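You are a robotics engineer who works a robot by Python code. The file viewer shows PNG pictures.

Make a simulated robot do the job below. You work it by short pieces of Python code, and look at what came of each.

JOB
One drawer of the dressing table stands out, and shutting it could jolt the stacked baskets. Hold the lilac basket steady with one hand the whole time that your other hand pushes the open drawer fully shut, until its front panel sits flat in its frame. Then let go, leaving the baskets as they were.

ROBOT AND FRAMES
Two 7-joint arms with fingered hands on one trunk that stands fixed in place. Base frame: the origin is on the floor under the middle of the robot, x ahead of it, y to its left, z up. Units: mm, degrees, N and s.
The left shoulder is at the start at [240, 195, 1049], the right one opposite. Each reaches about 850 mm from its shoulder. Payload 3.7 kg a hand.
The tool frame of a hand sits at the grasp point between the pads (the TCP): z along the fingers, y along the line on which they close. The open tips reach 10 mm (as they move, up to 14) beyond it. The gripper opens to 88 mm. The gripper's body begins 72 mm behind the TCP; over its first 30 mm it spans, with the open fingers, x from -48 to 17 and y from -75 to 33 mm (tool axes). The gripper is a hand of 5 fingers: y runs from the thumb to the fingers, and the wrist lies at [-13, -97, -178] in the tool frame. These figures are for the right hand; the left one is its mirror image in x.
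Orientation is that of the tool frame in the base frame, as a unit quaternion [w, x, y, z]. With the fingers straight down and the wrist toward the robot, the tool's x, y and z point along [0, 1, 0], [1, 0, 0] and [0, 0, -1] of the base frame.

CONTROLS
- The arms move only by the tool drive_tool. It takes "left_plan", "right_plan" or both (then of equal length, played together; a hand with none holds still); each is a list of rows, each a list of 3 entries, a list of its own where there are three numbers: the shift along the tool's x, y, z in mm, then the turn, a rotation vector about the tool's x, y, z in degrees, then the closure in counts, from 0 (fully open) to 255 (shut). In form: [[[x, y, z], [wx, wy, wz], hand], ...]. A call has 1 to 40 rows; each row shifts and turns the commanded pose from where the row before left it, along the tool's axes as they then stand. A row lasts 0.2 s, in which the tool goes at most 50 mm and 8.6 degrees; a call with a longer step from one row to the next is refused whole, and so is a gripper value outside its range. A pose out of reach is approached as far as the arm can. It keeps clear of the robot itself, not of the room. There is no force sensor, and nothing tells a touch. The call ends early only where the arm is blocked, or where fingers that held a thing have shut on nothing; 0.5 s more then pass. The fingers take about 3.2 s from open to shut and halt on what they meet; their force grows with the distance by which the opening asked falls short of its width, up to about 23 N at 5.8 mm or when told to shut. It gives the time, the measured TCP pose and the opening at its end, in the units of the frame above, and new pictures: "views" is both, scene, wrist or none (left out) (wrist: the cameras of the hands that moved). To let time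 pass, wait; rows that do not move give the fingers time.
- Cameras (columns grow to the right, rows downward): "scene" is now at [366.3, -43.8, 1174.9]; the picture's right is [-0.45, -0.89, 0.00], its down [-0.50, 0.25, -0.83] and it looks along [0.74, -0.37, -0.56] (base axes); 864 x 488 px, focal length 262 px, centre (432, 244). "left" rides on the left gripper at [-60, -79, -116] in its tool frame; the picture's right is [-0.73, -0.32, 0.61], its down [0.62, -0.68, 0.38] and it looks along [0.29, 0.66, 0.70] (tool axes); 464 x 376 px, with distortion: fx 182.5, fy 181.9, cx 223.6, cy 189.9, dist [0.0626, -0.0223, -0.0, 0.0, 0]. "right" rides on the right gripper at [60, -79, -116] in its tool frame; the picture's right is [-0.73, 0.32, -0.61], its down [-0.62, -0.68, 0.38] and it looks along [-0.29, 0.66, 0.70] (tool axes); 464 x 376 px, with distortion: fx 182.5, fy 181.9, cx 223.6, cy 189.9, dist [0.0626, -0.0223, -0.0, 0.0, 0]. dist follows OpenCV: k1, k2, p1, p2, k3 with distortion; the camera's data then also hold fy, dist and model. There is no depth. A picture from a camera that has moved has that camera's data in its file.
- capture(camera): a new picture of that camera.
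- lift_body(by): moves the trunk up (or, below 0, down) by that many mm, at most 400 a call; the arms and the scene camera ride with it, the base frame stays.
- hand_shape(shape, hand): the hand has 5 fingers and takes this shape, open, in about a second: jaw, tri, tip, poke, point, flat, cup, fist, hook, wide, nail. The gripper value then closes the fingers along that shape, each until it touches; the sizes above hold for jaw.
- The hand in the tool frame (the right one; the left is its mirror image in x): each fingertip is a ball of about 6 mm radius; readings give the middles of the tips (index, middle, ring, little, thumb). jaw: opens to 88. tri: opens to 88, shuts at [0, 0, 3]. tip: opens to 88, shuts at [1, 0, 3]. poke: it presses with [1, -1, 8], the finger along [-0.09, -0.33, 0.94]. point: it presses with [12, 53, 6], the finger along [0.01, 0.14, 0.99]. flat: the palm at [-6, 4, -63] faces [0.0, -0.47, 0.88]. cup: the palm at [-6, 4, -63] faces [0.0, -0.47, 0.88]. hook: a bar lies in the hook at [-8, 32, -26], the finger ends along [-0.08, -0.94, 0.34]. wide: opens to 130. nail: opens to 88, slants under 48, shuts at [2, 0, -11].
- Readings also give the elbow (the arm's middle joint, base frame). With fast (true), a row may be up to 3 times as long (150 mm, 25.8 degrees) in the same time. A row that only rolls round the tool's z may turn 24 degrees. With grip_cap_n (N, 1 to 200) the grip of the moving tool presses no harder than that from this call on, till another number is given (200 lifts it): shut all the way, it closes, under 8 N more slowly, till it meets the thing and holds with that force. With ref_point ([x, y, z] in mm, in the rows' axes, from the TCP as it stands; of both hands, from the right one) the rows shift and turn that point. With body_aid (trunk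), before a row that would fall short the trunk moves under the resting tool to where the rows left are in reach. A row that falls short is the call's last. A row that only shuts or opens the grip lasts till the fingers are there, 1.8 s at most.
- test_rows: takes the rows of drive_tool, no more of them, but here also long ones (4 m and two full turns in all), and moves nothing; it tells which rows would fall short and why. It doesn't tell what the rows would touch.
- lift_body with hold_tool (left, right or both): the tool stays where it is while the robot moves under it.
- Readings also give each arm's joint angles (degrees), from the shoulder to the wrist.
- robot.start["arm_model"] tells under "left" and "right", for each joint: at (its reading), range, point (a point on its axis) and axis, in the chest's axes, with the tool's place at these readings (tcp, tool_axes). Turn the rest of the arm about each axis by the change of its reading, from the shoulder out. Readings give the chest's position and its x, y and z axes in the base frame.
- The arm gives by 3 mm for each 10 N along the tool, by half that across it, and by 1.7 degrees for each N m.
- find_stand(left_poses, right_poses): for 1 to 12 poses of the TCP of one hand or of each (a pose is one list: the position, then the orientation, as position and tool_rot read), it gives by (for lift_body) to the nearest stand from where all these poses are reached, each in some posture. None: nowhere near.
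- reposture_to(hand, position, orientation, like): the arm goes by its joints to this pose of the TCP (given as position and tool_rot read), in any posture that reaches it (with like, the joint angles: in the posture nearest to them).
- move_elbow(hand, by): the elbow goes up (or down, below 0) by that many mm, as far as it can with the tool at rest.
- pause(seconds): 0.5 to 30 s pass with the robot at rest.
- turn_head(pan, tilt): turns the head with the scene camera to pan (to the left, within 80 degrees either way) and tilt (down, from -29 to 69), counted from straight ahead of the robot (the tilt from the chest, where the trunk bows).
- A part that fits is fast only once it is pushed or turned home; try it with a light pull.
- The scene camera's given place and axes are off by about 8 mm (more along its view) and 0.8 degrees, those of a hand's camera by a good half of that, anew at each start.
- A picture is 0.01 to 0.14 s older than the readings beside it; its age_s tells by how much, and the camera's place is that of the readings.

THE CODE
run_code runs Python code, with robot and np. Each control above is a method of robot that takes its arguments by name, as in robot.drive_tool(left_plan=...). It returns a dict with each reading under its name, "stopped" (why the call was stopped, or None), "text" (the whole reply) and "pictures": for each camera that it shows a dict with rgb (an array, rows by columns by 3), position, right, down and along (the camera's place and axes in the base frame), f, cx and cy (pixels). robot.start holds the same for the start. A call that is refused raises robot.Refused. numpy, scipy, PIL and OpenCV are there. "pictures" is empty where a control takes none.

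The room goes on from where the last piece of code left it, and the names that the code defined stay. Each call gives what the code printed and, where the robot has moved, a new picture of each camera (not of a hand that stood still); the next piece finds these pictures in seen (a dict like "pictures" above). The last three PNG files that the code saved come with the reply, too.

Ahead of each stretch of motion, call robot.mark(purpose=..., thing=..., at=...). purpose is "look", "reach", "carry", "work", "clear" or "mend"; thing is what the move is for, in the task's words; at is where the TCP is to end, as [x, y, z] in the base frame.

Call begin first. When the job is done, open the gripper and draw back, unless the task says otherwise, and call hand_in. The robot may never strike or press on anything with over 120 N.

Request:
begin()

```text
The code runs in /workdir/runs/start0.
t: 0.0
left_position: [497.9, 72.6, 1169.1]
left_tool_rot: [0.001, 0.707, 0.708, 0.0]
left_finger_gap: 88.0
left_shape: jaw
left_fingertips: [[-5.3, 49.4, 2.1], [9.0, 49.8, 2.8], [22.9, 49.7, -0.8], [36.0, 47.8, -15.8], [0.4, -50.6, 1.2]]
left_joint angles: [165.2, 34.1, -59.5, 123.5, 105.5, -115.2, 92.4]
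left_elbow: [473.0, 358.9, 1224.3]
right_position: [438.3, -409.2, 1137.2]
right_tool_rot: [0.0, 0.707, 0.707, 0.0]
right_finger_gap: 87.7
right_shape: jaw
right_fingertips: [[5.2, 49.4, 1.2], [-8.8, 49.6, 2.6], [-22.7, 49.8, -0.6], [-35.4, 48.5, -15.9], [0.2, -49.6, 1.4]]
right_joint angles: [97.8, 137.6, -24.7, 121.9, 130.6, -71.2, 5.7]
right_elbow: [54.9, -429.3, 1202.0]
trunk travel left (down, up): [-79.0, 337.0]
chest position: [226.1, -0.4, 1062.4]
chest axes: [[0.7602, 0.0, -0.6497], [0.0, 1.0, 0.0], [0.6497, 0.0, 0.7602]]
head pan, tilt: [-26.8, 33.9]
at 0 s; pictures: scene, right, left
```

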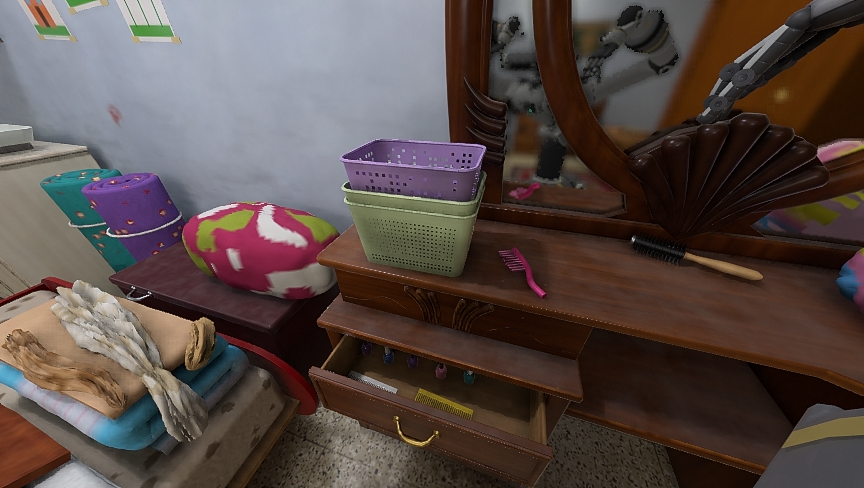

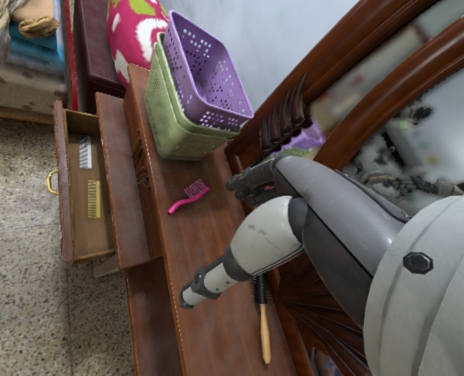

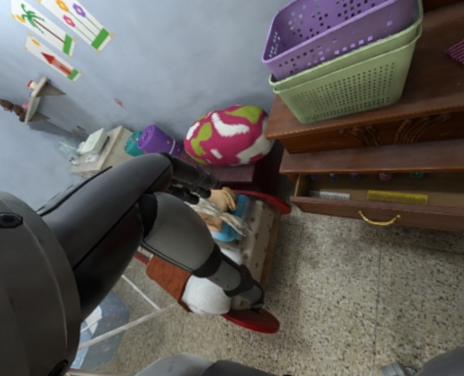

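```python
import numpy as np, cv2, json
from PIL import Image
S=robot.start
print(S.keys())
for k,p in S['pictures'].items():
    print(k,{kk:(v if kk!='rgb' else v.shape) for kk,v in p.items()})
    im=Image.fromarray(p['rgb']); s=2 if k=='scene' else 3
    im.resize((im.width*s,im.height*s),Image.LANCZOS).save(f'{k}0.png')
print(json.dumps(S['arm_model']))
print(S['text'])
```

```text
dict_keys(['stopped', 'text', 't', 'left_position', 'left_tool_rot', 'left_finger_gap', 'left_shape', 'left_fingertips', 'left_joint angles', 'left_elbow', 'right_position', 'right_tool_rot', 'right_finger_gap', 'right_shape', 'right_fingertips', 'right_joint angles', 'right_elbow', 'trunk travel left (down, up)', 'chest position', 'chest axes', 'head pan, tilt', 'pictures', 'arm_model'])
scene {'position': array([ 366.3,  -43.8, 1174.9]), 'right': array([-0.4503, -0.8929,  0.    ]), 'down': array([-0.4979,  0.2511, -0.8301]), 'along': array([ 0.7412, -0.3738, -0.5576]), 'f': 261.7, 'cx': 432.0, 'cy': 244.0, 'age_s': 0.023, 'rgb': (488, 864, 3)}
right {'position': array([ 360. , -349. , 1254.3]), 'right': array([ 0.3237, -0.7258,  0.607 ]), 'down': array([-0.6817, -0.6239, -0.3823]), 'along': array([ 0.6562, -0.29  , -0.6967]), 'f': 182.5, 'cx': 223.6, 'cy': 189.9, 'fy': 181.9, 'dist': array([ 0.0626, -0.0223, -0.    ,  0.    ,  0.    ]), 'model': 'radial', 'age_s': 0.047, 'rgb': (376, 464, 3)}
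left {'position': array([ 419.1,   13.1, 1284.2]), 'right': array([-0.3224, -0.7265, -0.6069]), 'down': array([-0.6834,  0.6222, -0.3818]), 'along': array([ 0.6549,  0.2916, -0.6971]), 'f': 182.5, 'cx': 223.6, 'cy': 189.9, 'fy': 181.9, 'dist': array([ 0.0626, -0.0223, -0.    ,  0.    ,  0.    ]), 'model': 'radial', 'age_s': 0.036, 'rgb': (376, 464, 3)}
{"left": {"at": [165.22, 34.11, -59.52, 123.49, 105.51, -115.17, 92.42], "range": [[-66.0, 170.0], [-23.0, 147.0], [-147.0, 147.0], [2.0, 144.0], [-164.0, 164.0], [-115.0, 115.0], [-172.0, 172.0]], "point": [[20.0, 125.0, 0.0], [20.0, 195.0, 0.0], [41.1, 251.0, 79.9], [79.3, 360.2, 284.3], [36.9, 273.5, 319.7], [-51.4, 84.6, 331.4], [2.3, 84.6, 319.5]], "axis": [[0.0, -1.0, 0.0], [-0.9669, 0.0, 0.255], [-0.2111, -0.5608, -0.8006], [0.9059, -0.4199, 0.0552], [0.4227, 0.9045, -0.0559], [-0.2168, 0.041, -0.9754], [-0.9762, -0.0006, 0.217]], "slides": [false, false, false, false, false, false, false], "tcp": [137.7, 72.0, 259.0], "tool_axes": [[-0.0008, 1.0, -0.001], [0.7608, 0.0013, 0.649], [0.649, -0.0002, -0.7608]]}, "right": {"at": [97.78, 137.63, -24.67, 121.89, 130.58, -71.16, 5.7], "range": [[-66.0, 170.0], [-23.0, 147.0], [-147.0, 147.0], [2.0, 144.0], [-164.0, 164.0], [-115.0, 115.0], [-172.0, 172.0]], "point": [[20.0, -125.0, 0.0], [20.0, -195.0, 0.0], [-53.1, -262.3, -10.0], [-219.0, -428.5, -5.1], [-184.1, -441.3, 90.7], [-75.7, -421.6, 268.2], [-22.0, -421.6, 256.3]], "axis": [[0.0, -1.0, 0.0], [0.1353, 0.0, -0.9908], [-0.7321, -0.6739, -0.1], [-0.6632, 0.6714, 0.3307], [0.5189, 0.0942, 0.8496], [0.0218, -0.995, 0.097], [0.9763, 0.0003, -0.2162]], "slides": [false, false, false, false, false, false, false], "tcp": [113.4, -409.0, 195.9], "tool_axes": [[-0.0003, 1.0, 0.0001], [0.7603, 0.0002, 0.6496], [0.6496, 0.0002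, -0.7603]]}}
t: 0.0
left_position: [497.9, 72.6, 1169.1]
left_tool_rot: [0.001, 0.707, 0.708, 0.0]
left_finger_gap: 88.0
left_shape: jaw
left_fingertips: [[-5.3, 49.4, 2.1], [9.0, 49.8, 2.8], [22.9, 49.7, -0.8], [36.0, 47.8, -15.8], [0.4, -50.6, 1.2]]
left_joint angles: [165.2, 34.1, -59.5, 123.5, 105.5, -115.2, 92.4]
left_elbow: [473.0, 358.9, 1224.3]
right_position: [438.3, -409.2, 1137.2]
right_tool_rot: [0.0, 0.707, 0.707, 0.0]
right_finger_gap: 87.7
right_shape: jaw
right_fingertips: [[5.2, 49.4, 1.2], [-8.8, 49.6, 2.6], [-22.7, 49.8, -0.6], [-35.4, 48.5, -15.9], [0.2, -49.6, 1.4]]
right_joint angles: [97.8, 137.6, -24.7, 121.9, 130.6, -71.2, 5.7]
right_elbow: [54.9, -429.3, 1202.0]
trunk travel left (down, up): [-79.0, 337.0]
chest position: [226.1, -0.4, 1062.4]
chest axes: [[0.7602, 0.0, -0.6497], [0.0, 1.0, 0.0], [0.6497, 0.0, 0.7602]]
head pan, tilt: [-26.8, 33.9]
at 0 s; pictures: scene0.png, right0.png, left0.png
```

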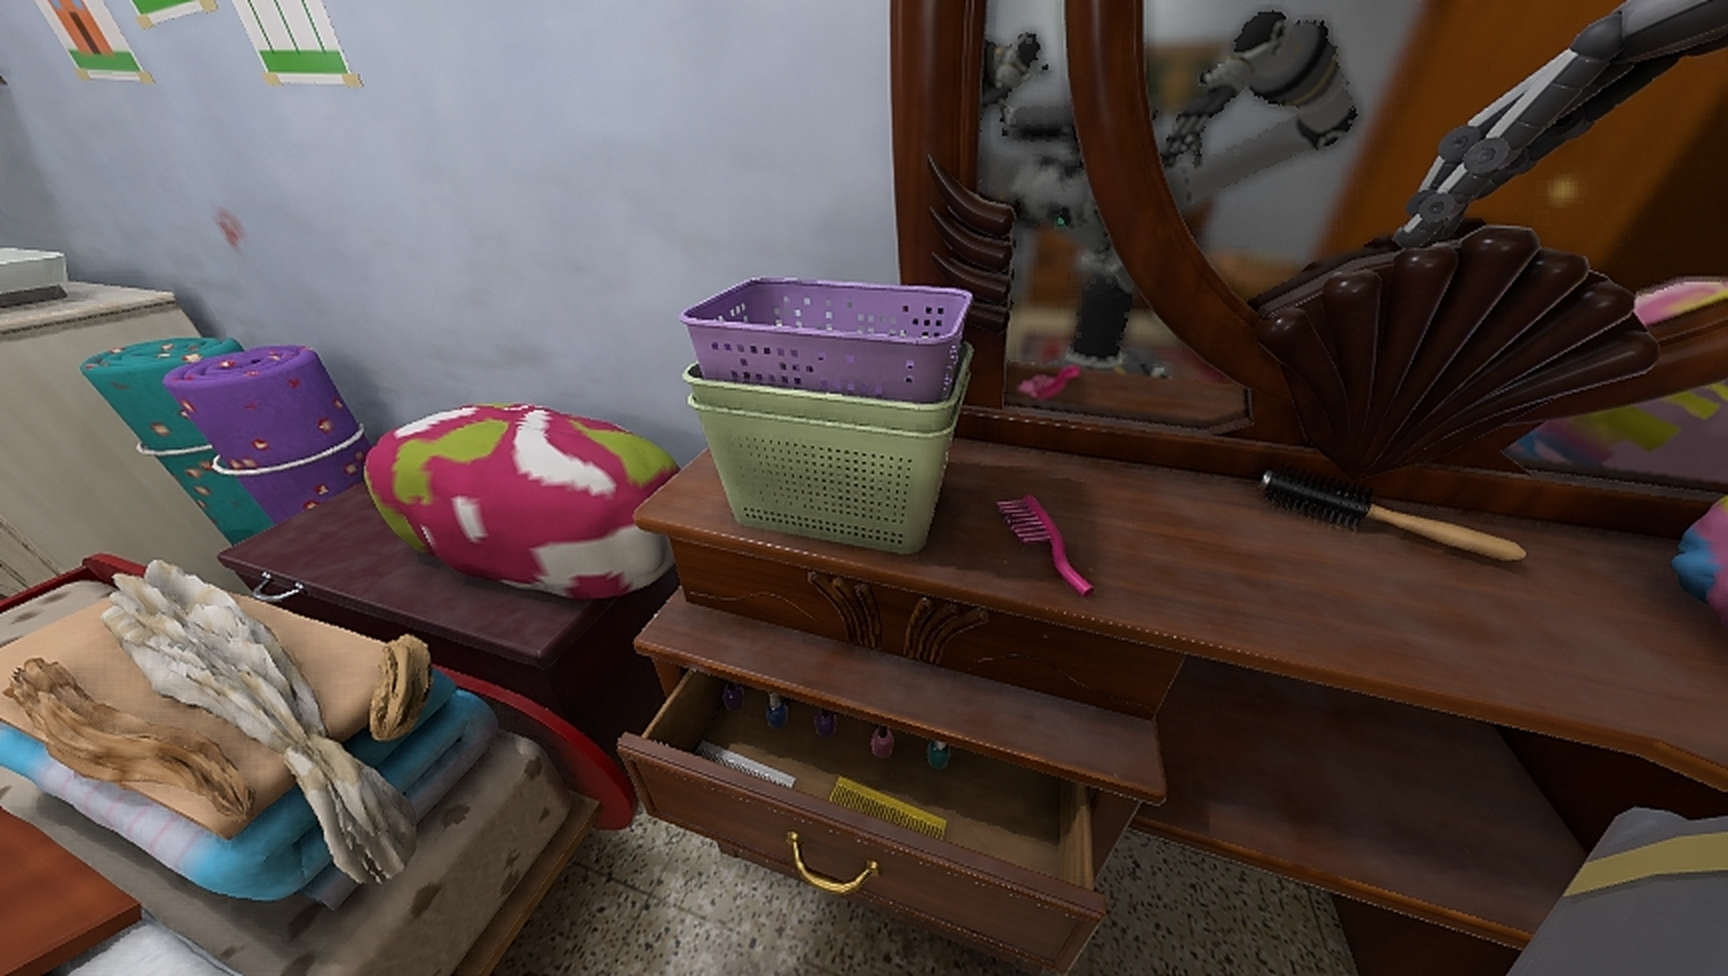

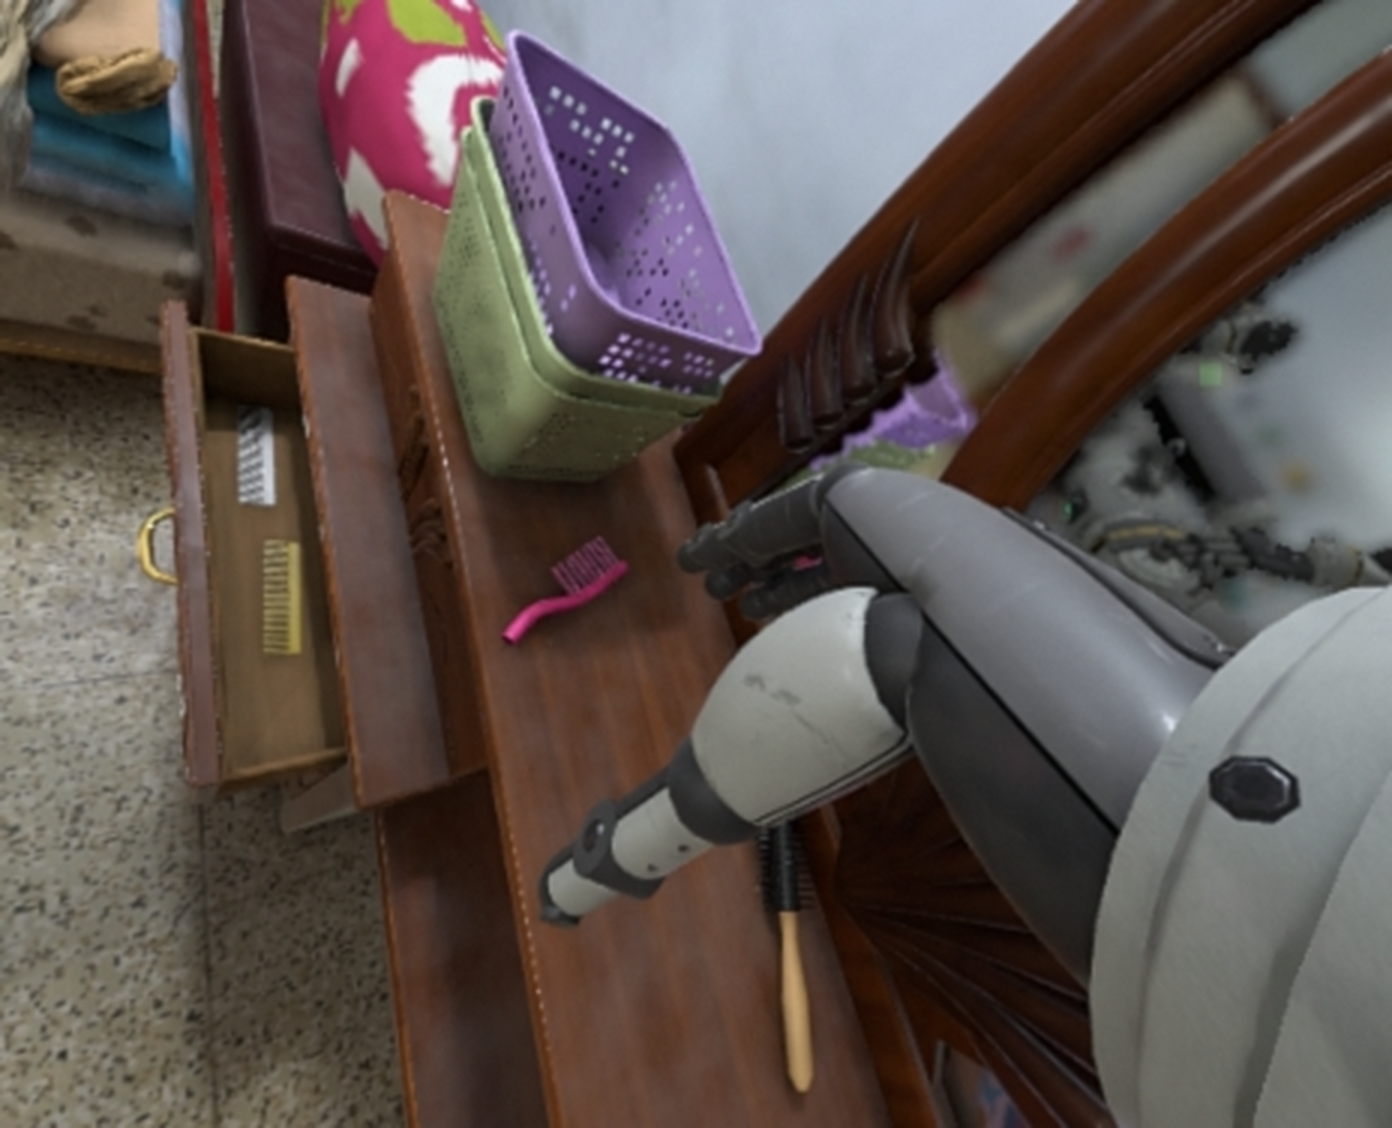

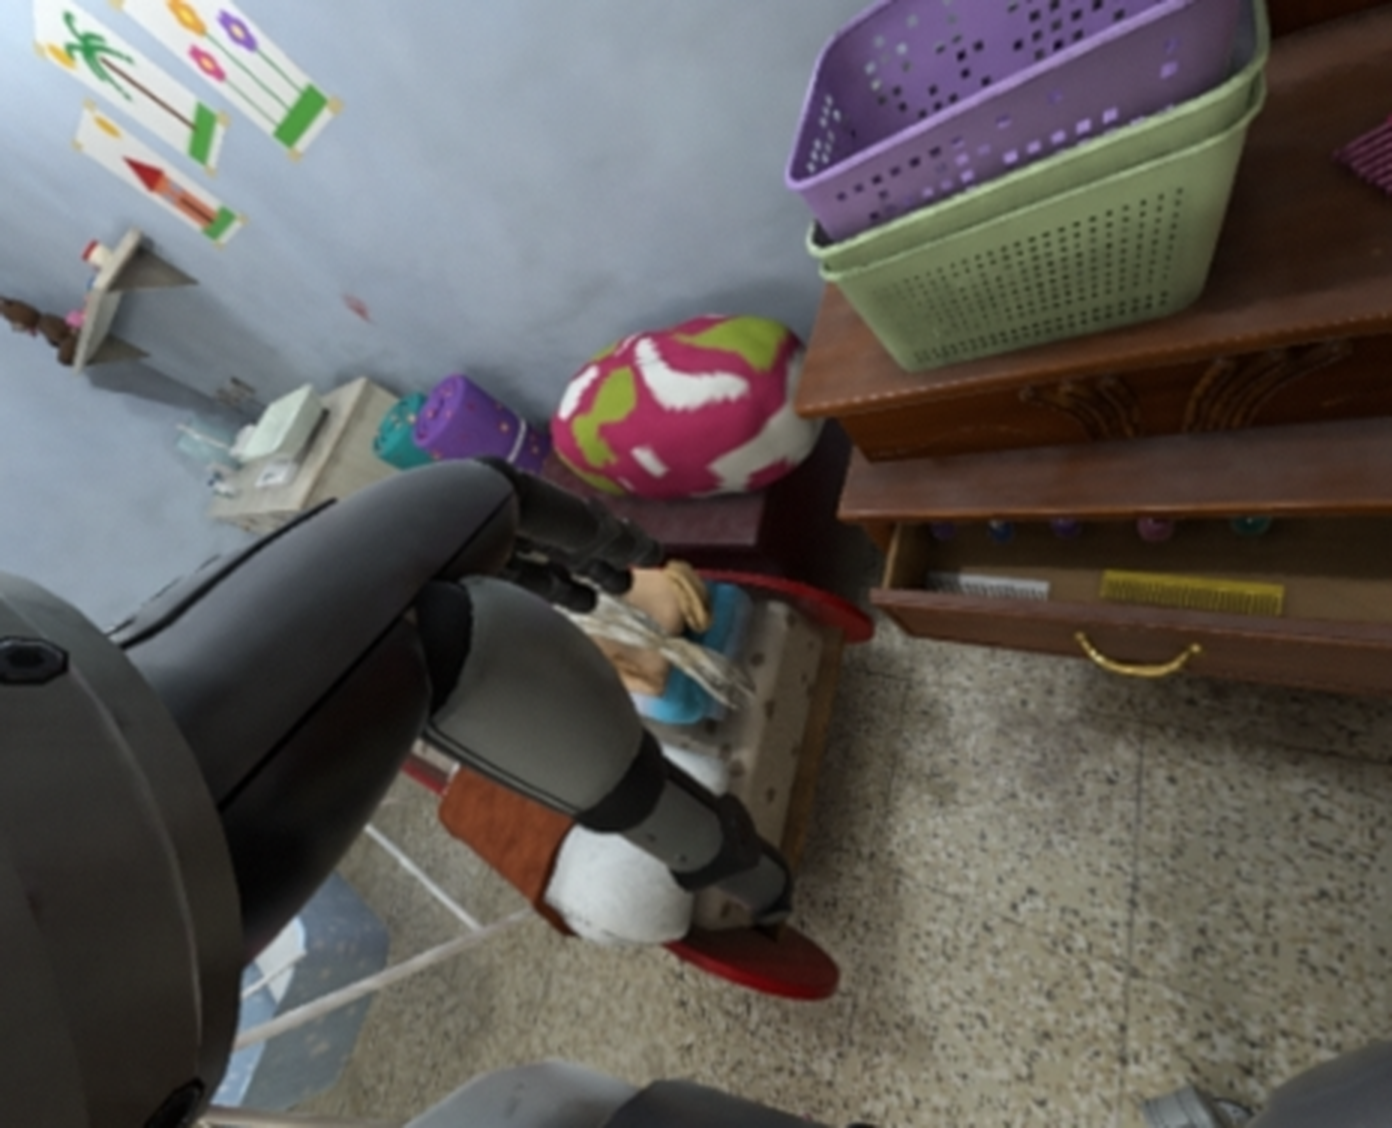

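```python
from PIL import ImageDraw
P0=S['pictures']
def crop(p,box,s,name,step=20,gain=1.0,pts=None):
    a=p['rgb'].astype(float)
    if gain!=1: a=255*(a/255)**(1/gain)
    im=Image.fromarray(a.clip(0,255).astype(np.uint8)).crop(box)
    im=im.resize((im.width*s,im.height*s),Image.BICUBIC)
    d=ImageDraw.Draw(im)
    for x in range((box[0]//step+1)*step,box[2],step):
        X=(x-box[0]+.5)*s; d.line([(X,0),(X,8)],fill='yellow'); d.text((X+2,8),str(x),fill='yellow')
        for y in range((box[1]//step+1)*step,box[3],step):
            Y=(y-box[1]+.5)*s; d.line([(X-2,Y),(X+2,Y)],fill='cyan'); d.line([(X,Y-2),(X,Y+2)],fill='cyan')
    for y in range((box[1]//step+1)*step,box[3],step):
        Y=(y-box[1]+.5)*s; d.line([(0,Y),(8,Y)],fill='yellow'); d.text((10,Y-5),str(y),fill='yellow')
    if pts is not None:
        for u,v in pts:
            X=(u-box[0]+.5)*s;Y=(v-box[1]+.5)*s; d.ellipse([X-2,Y-2,X+2,Y+2],outline='red')
    im.save(name)
crop(P0['scene'],(300,120,520,300),7,'a.png',gain=1.2)
crop(P0['right'],(110,0,280,170),8,'b.png',gain=1.2)
crop(P0['left'],(250,0,464,180),7,'c.png',gain=1.2)
```

```text
at 0 s; pictures: a.png, b.png, c.png
```

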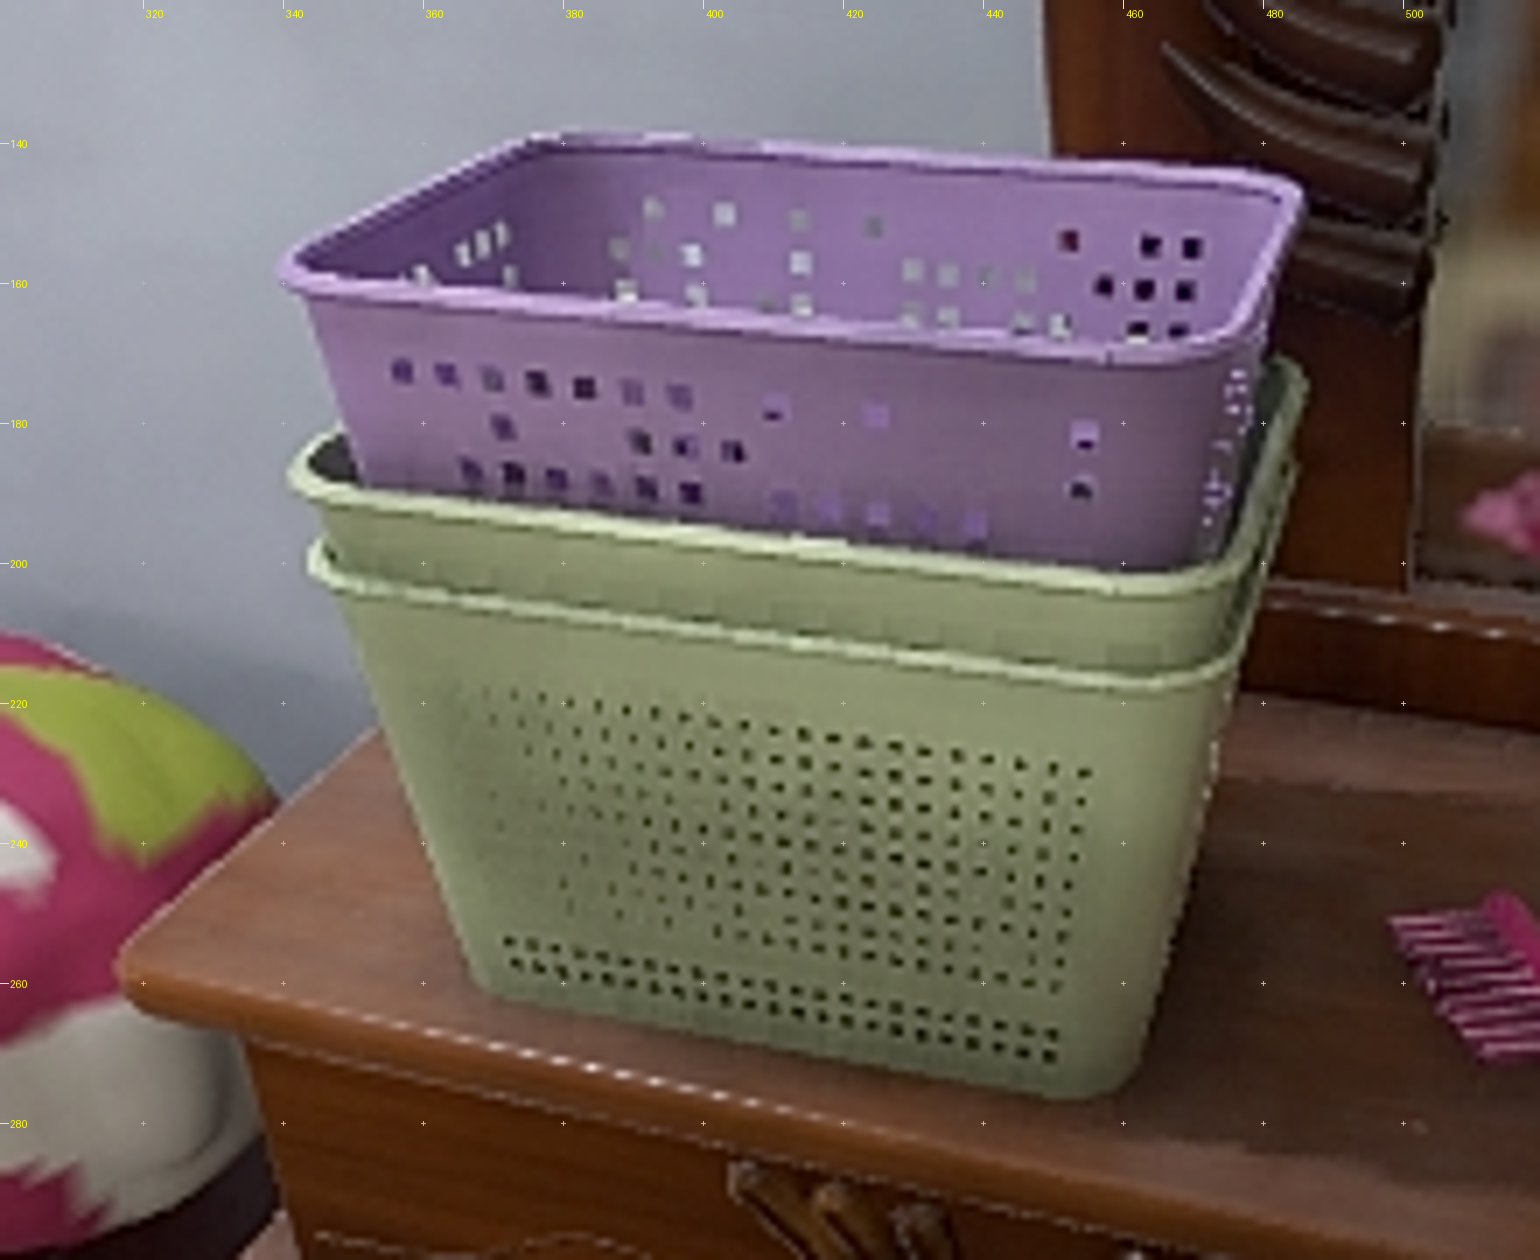

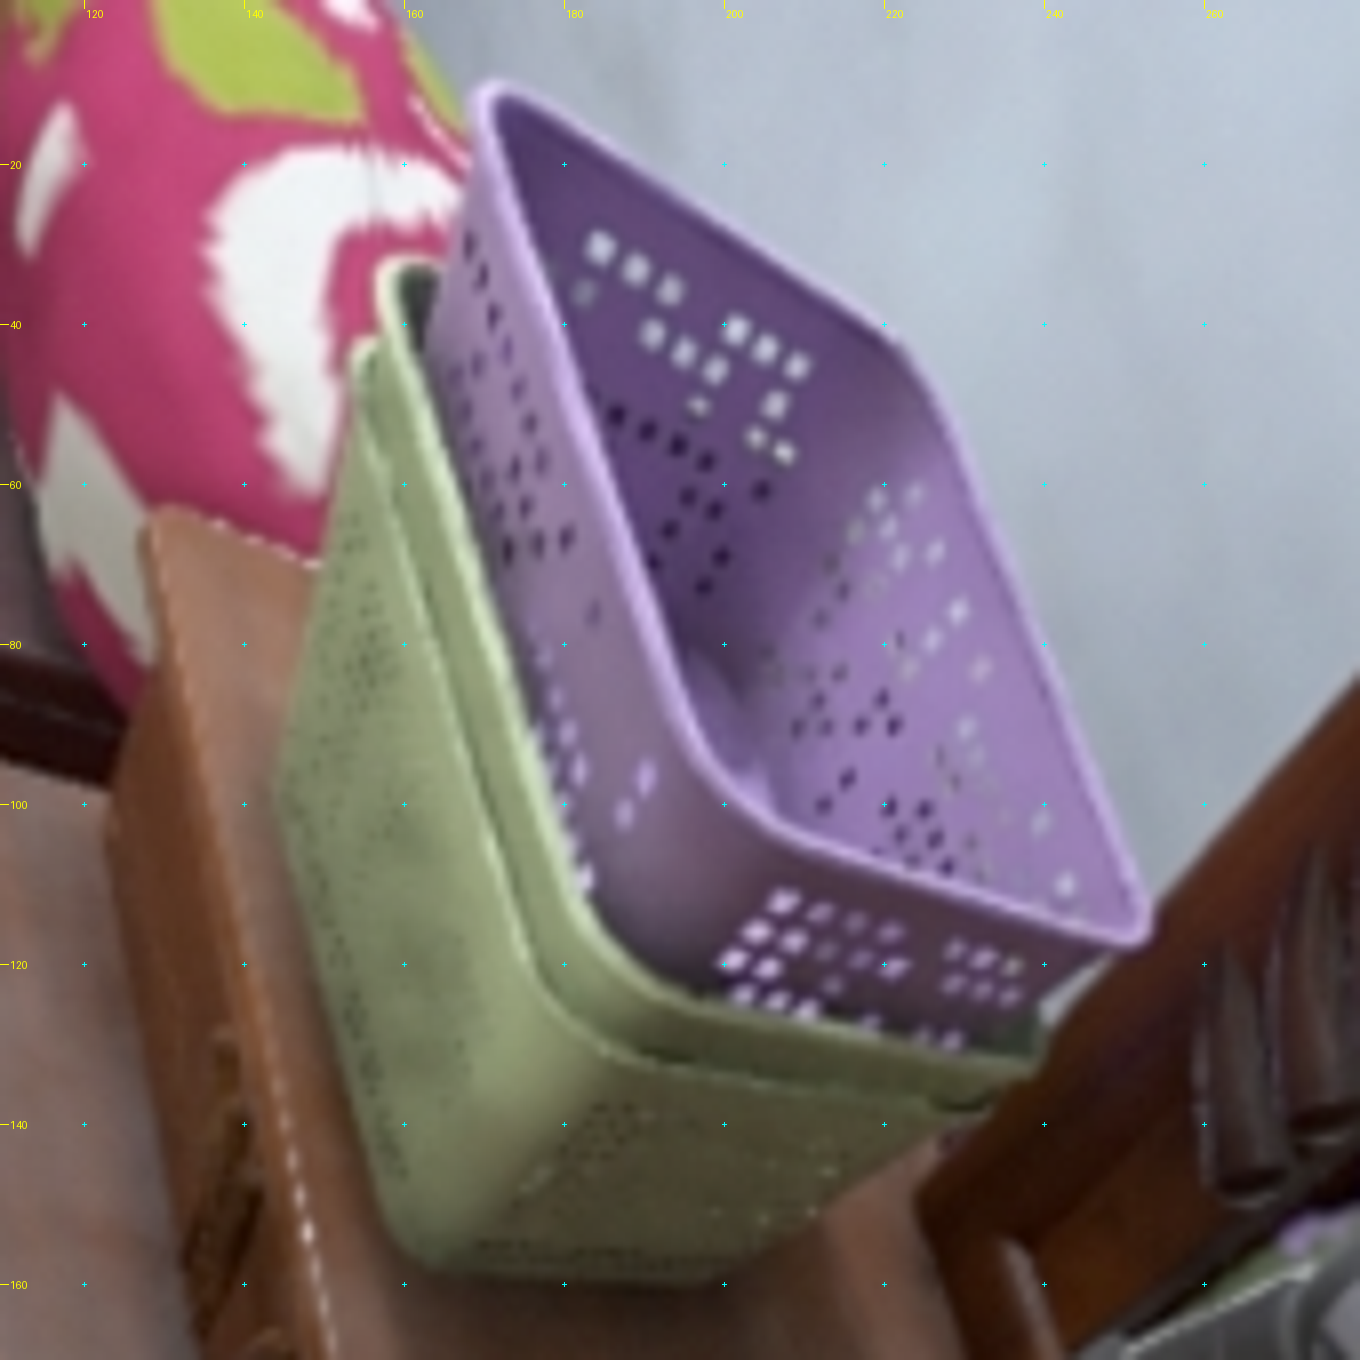

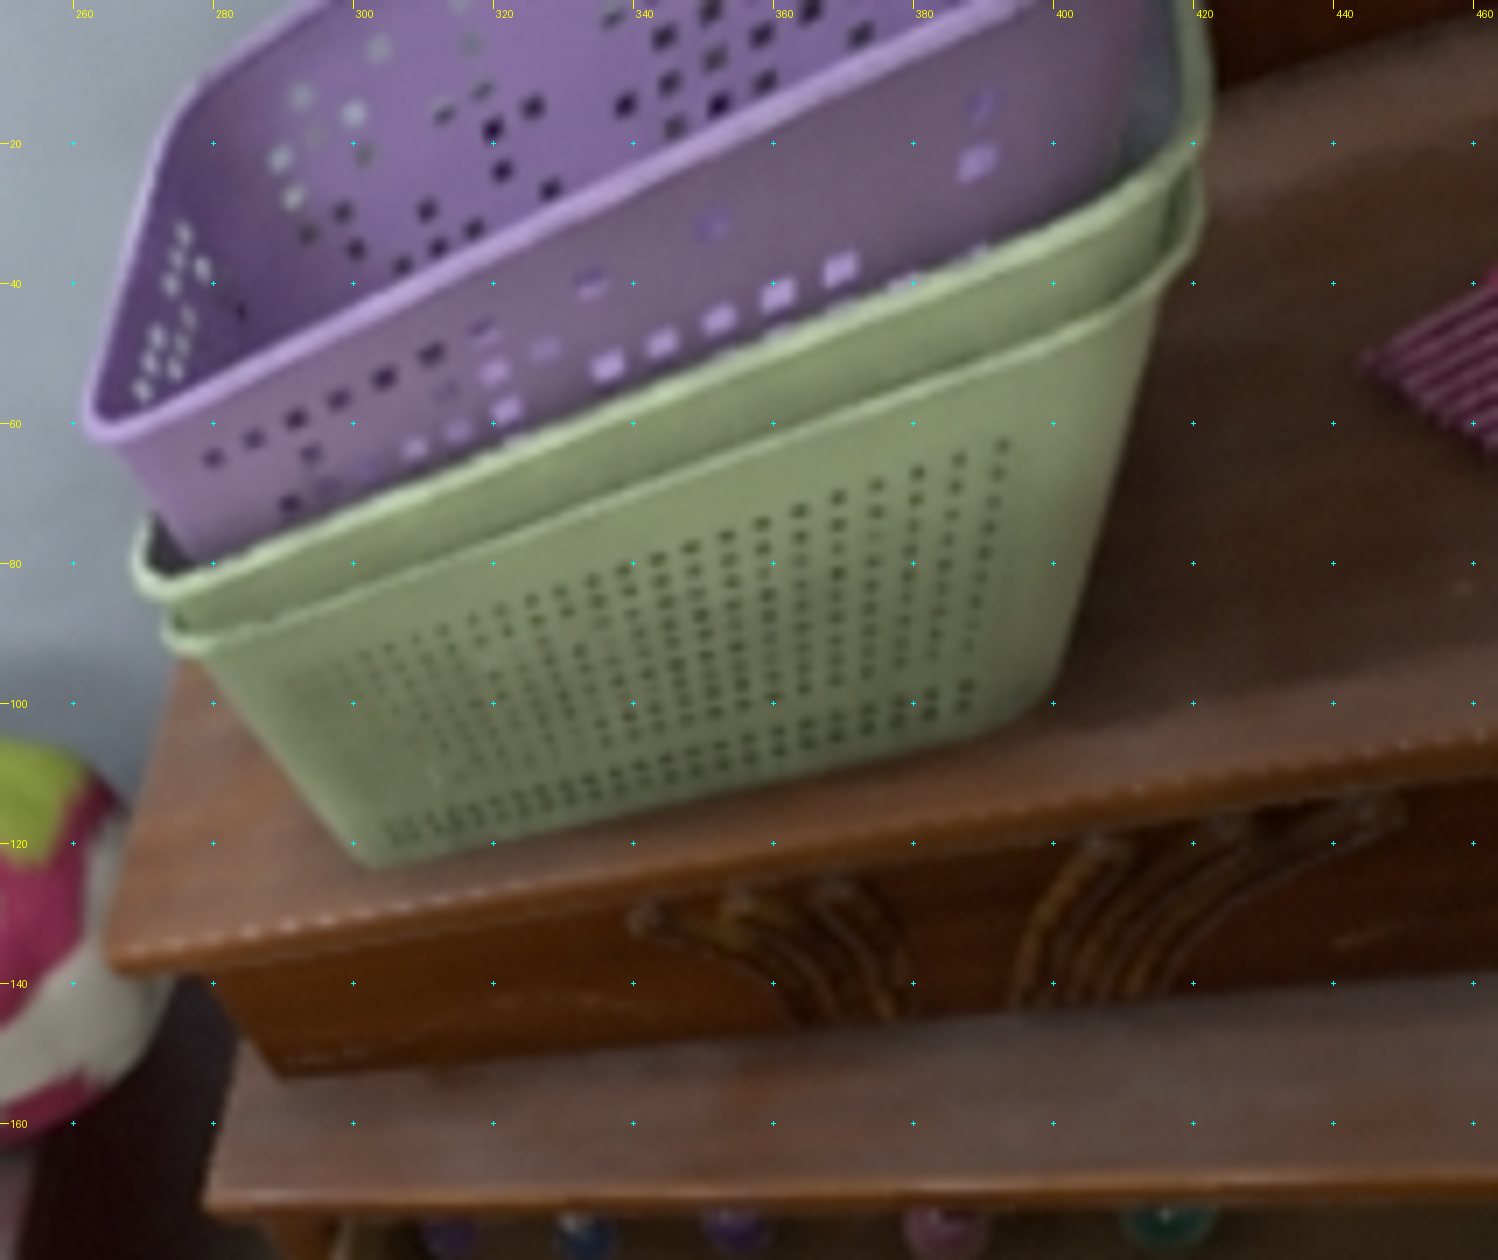

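```python
crop(P0['scene'],(295,280,605,488),5,'a.png',gain=1.5)
crop(P0['right'],(30,80,190,290),7,'b.png',gain=1.3)
crop(P0['left'],(270,140,464,250),8,'c.png',gain=1.5)
```

```text
at 0 s; pictures: a.png, b.png, c.png
```

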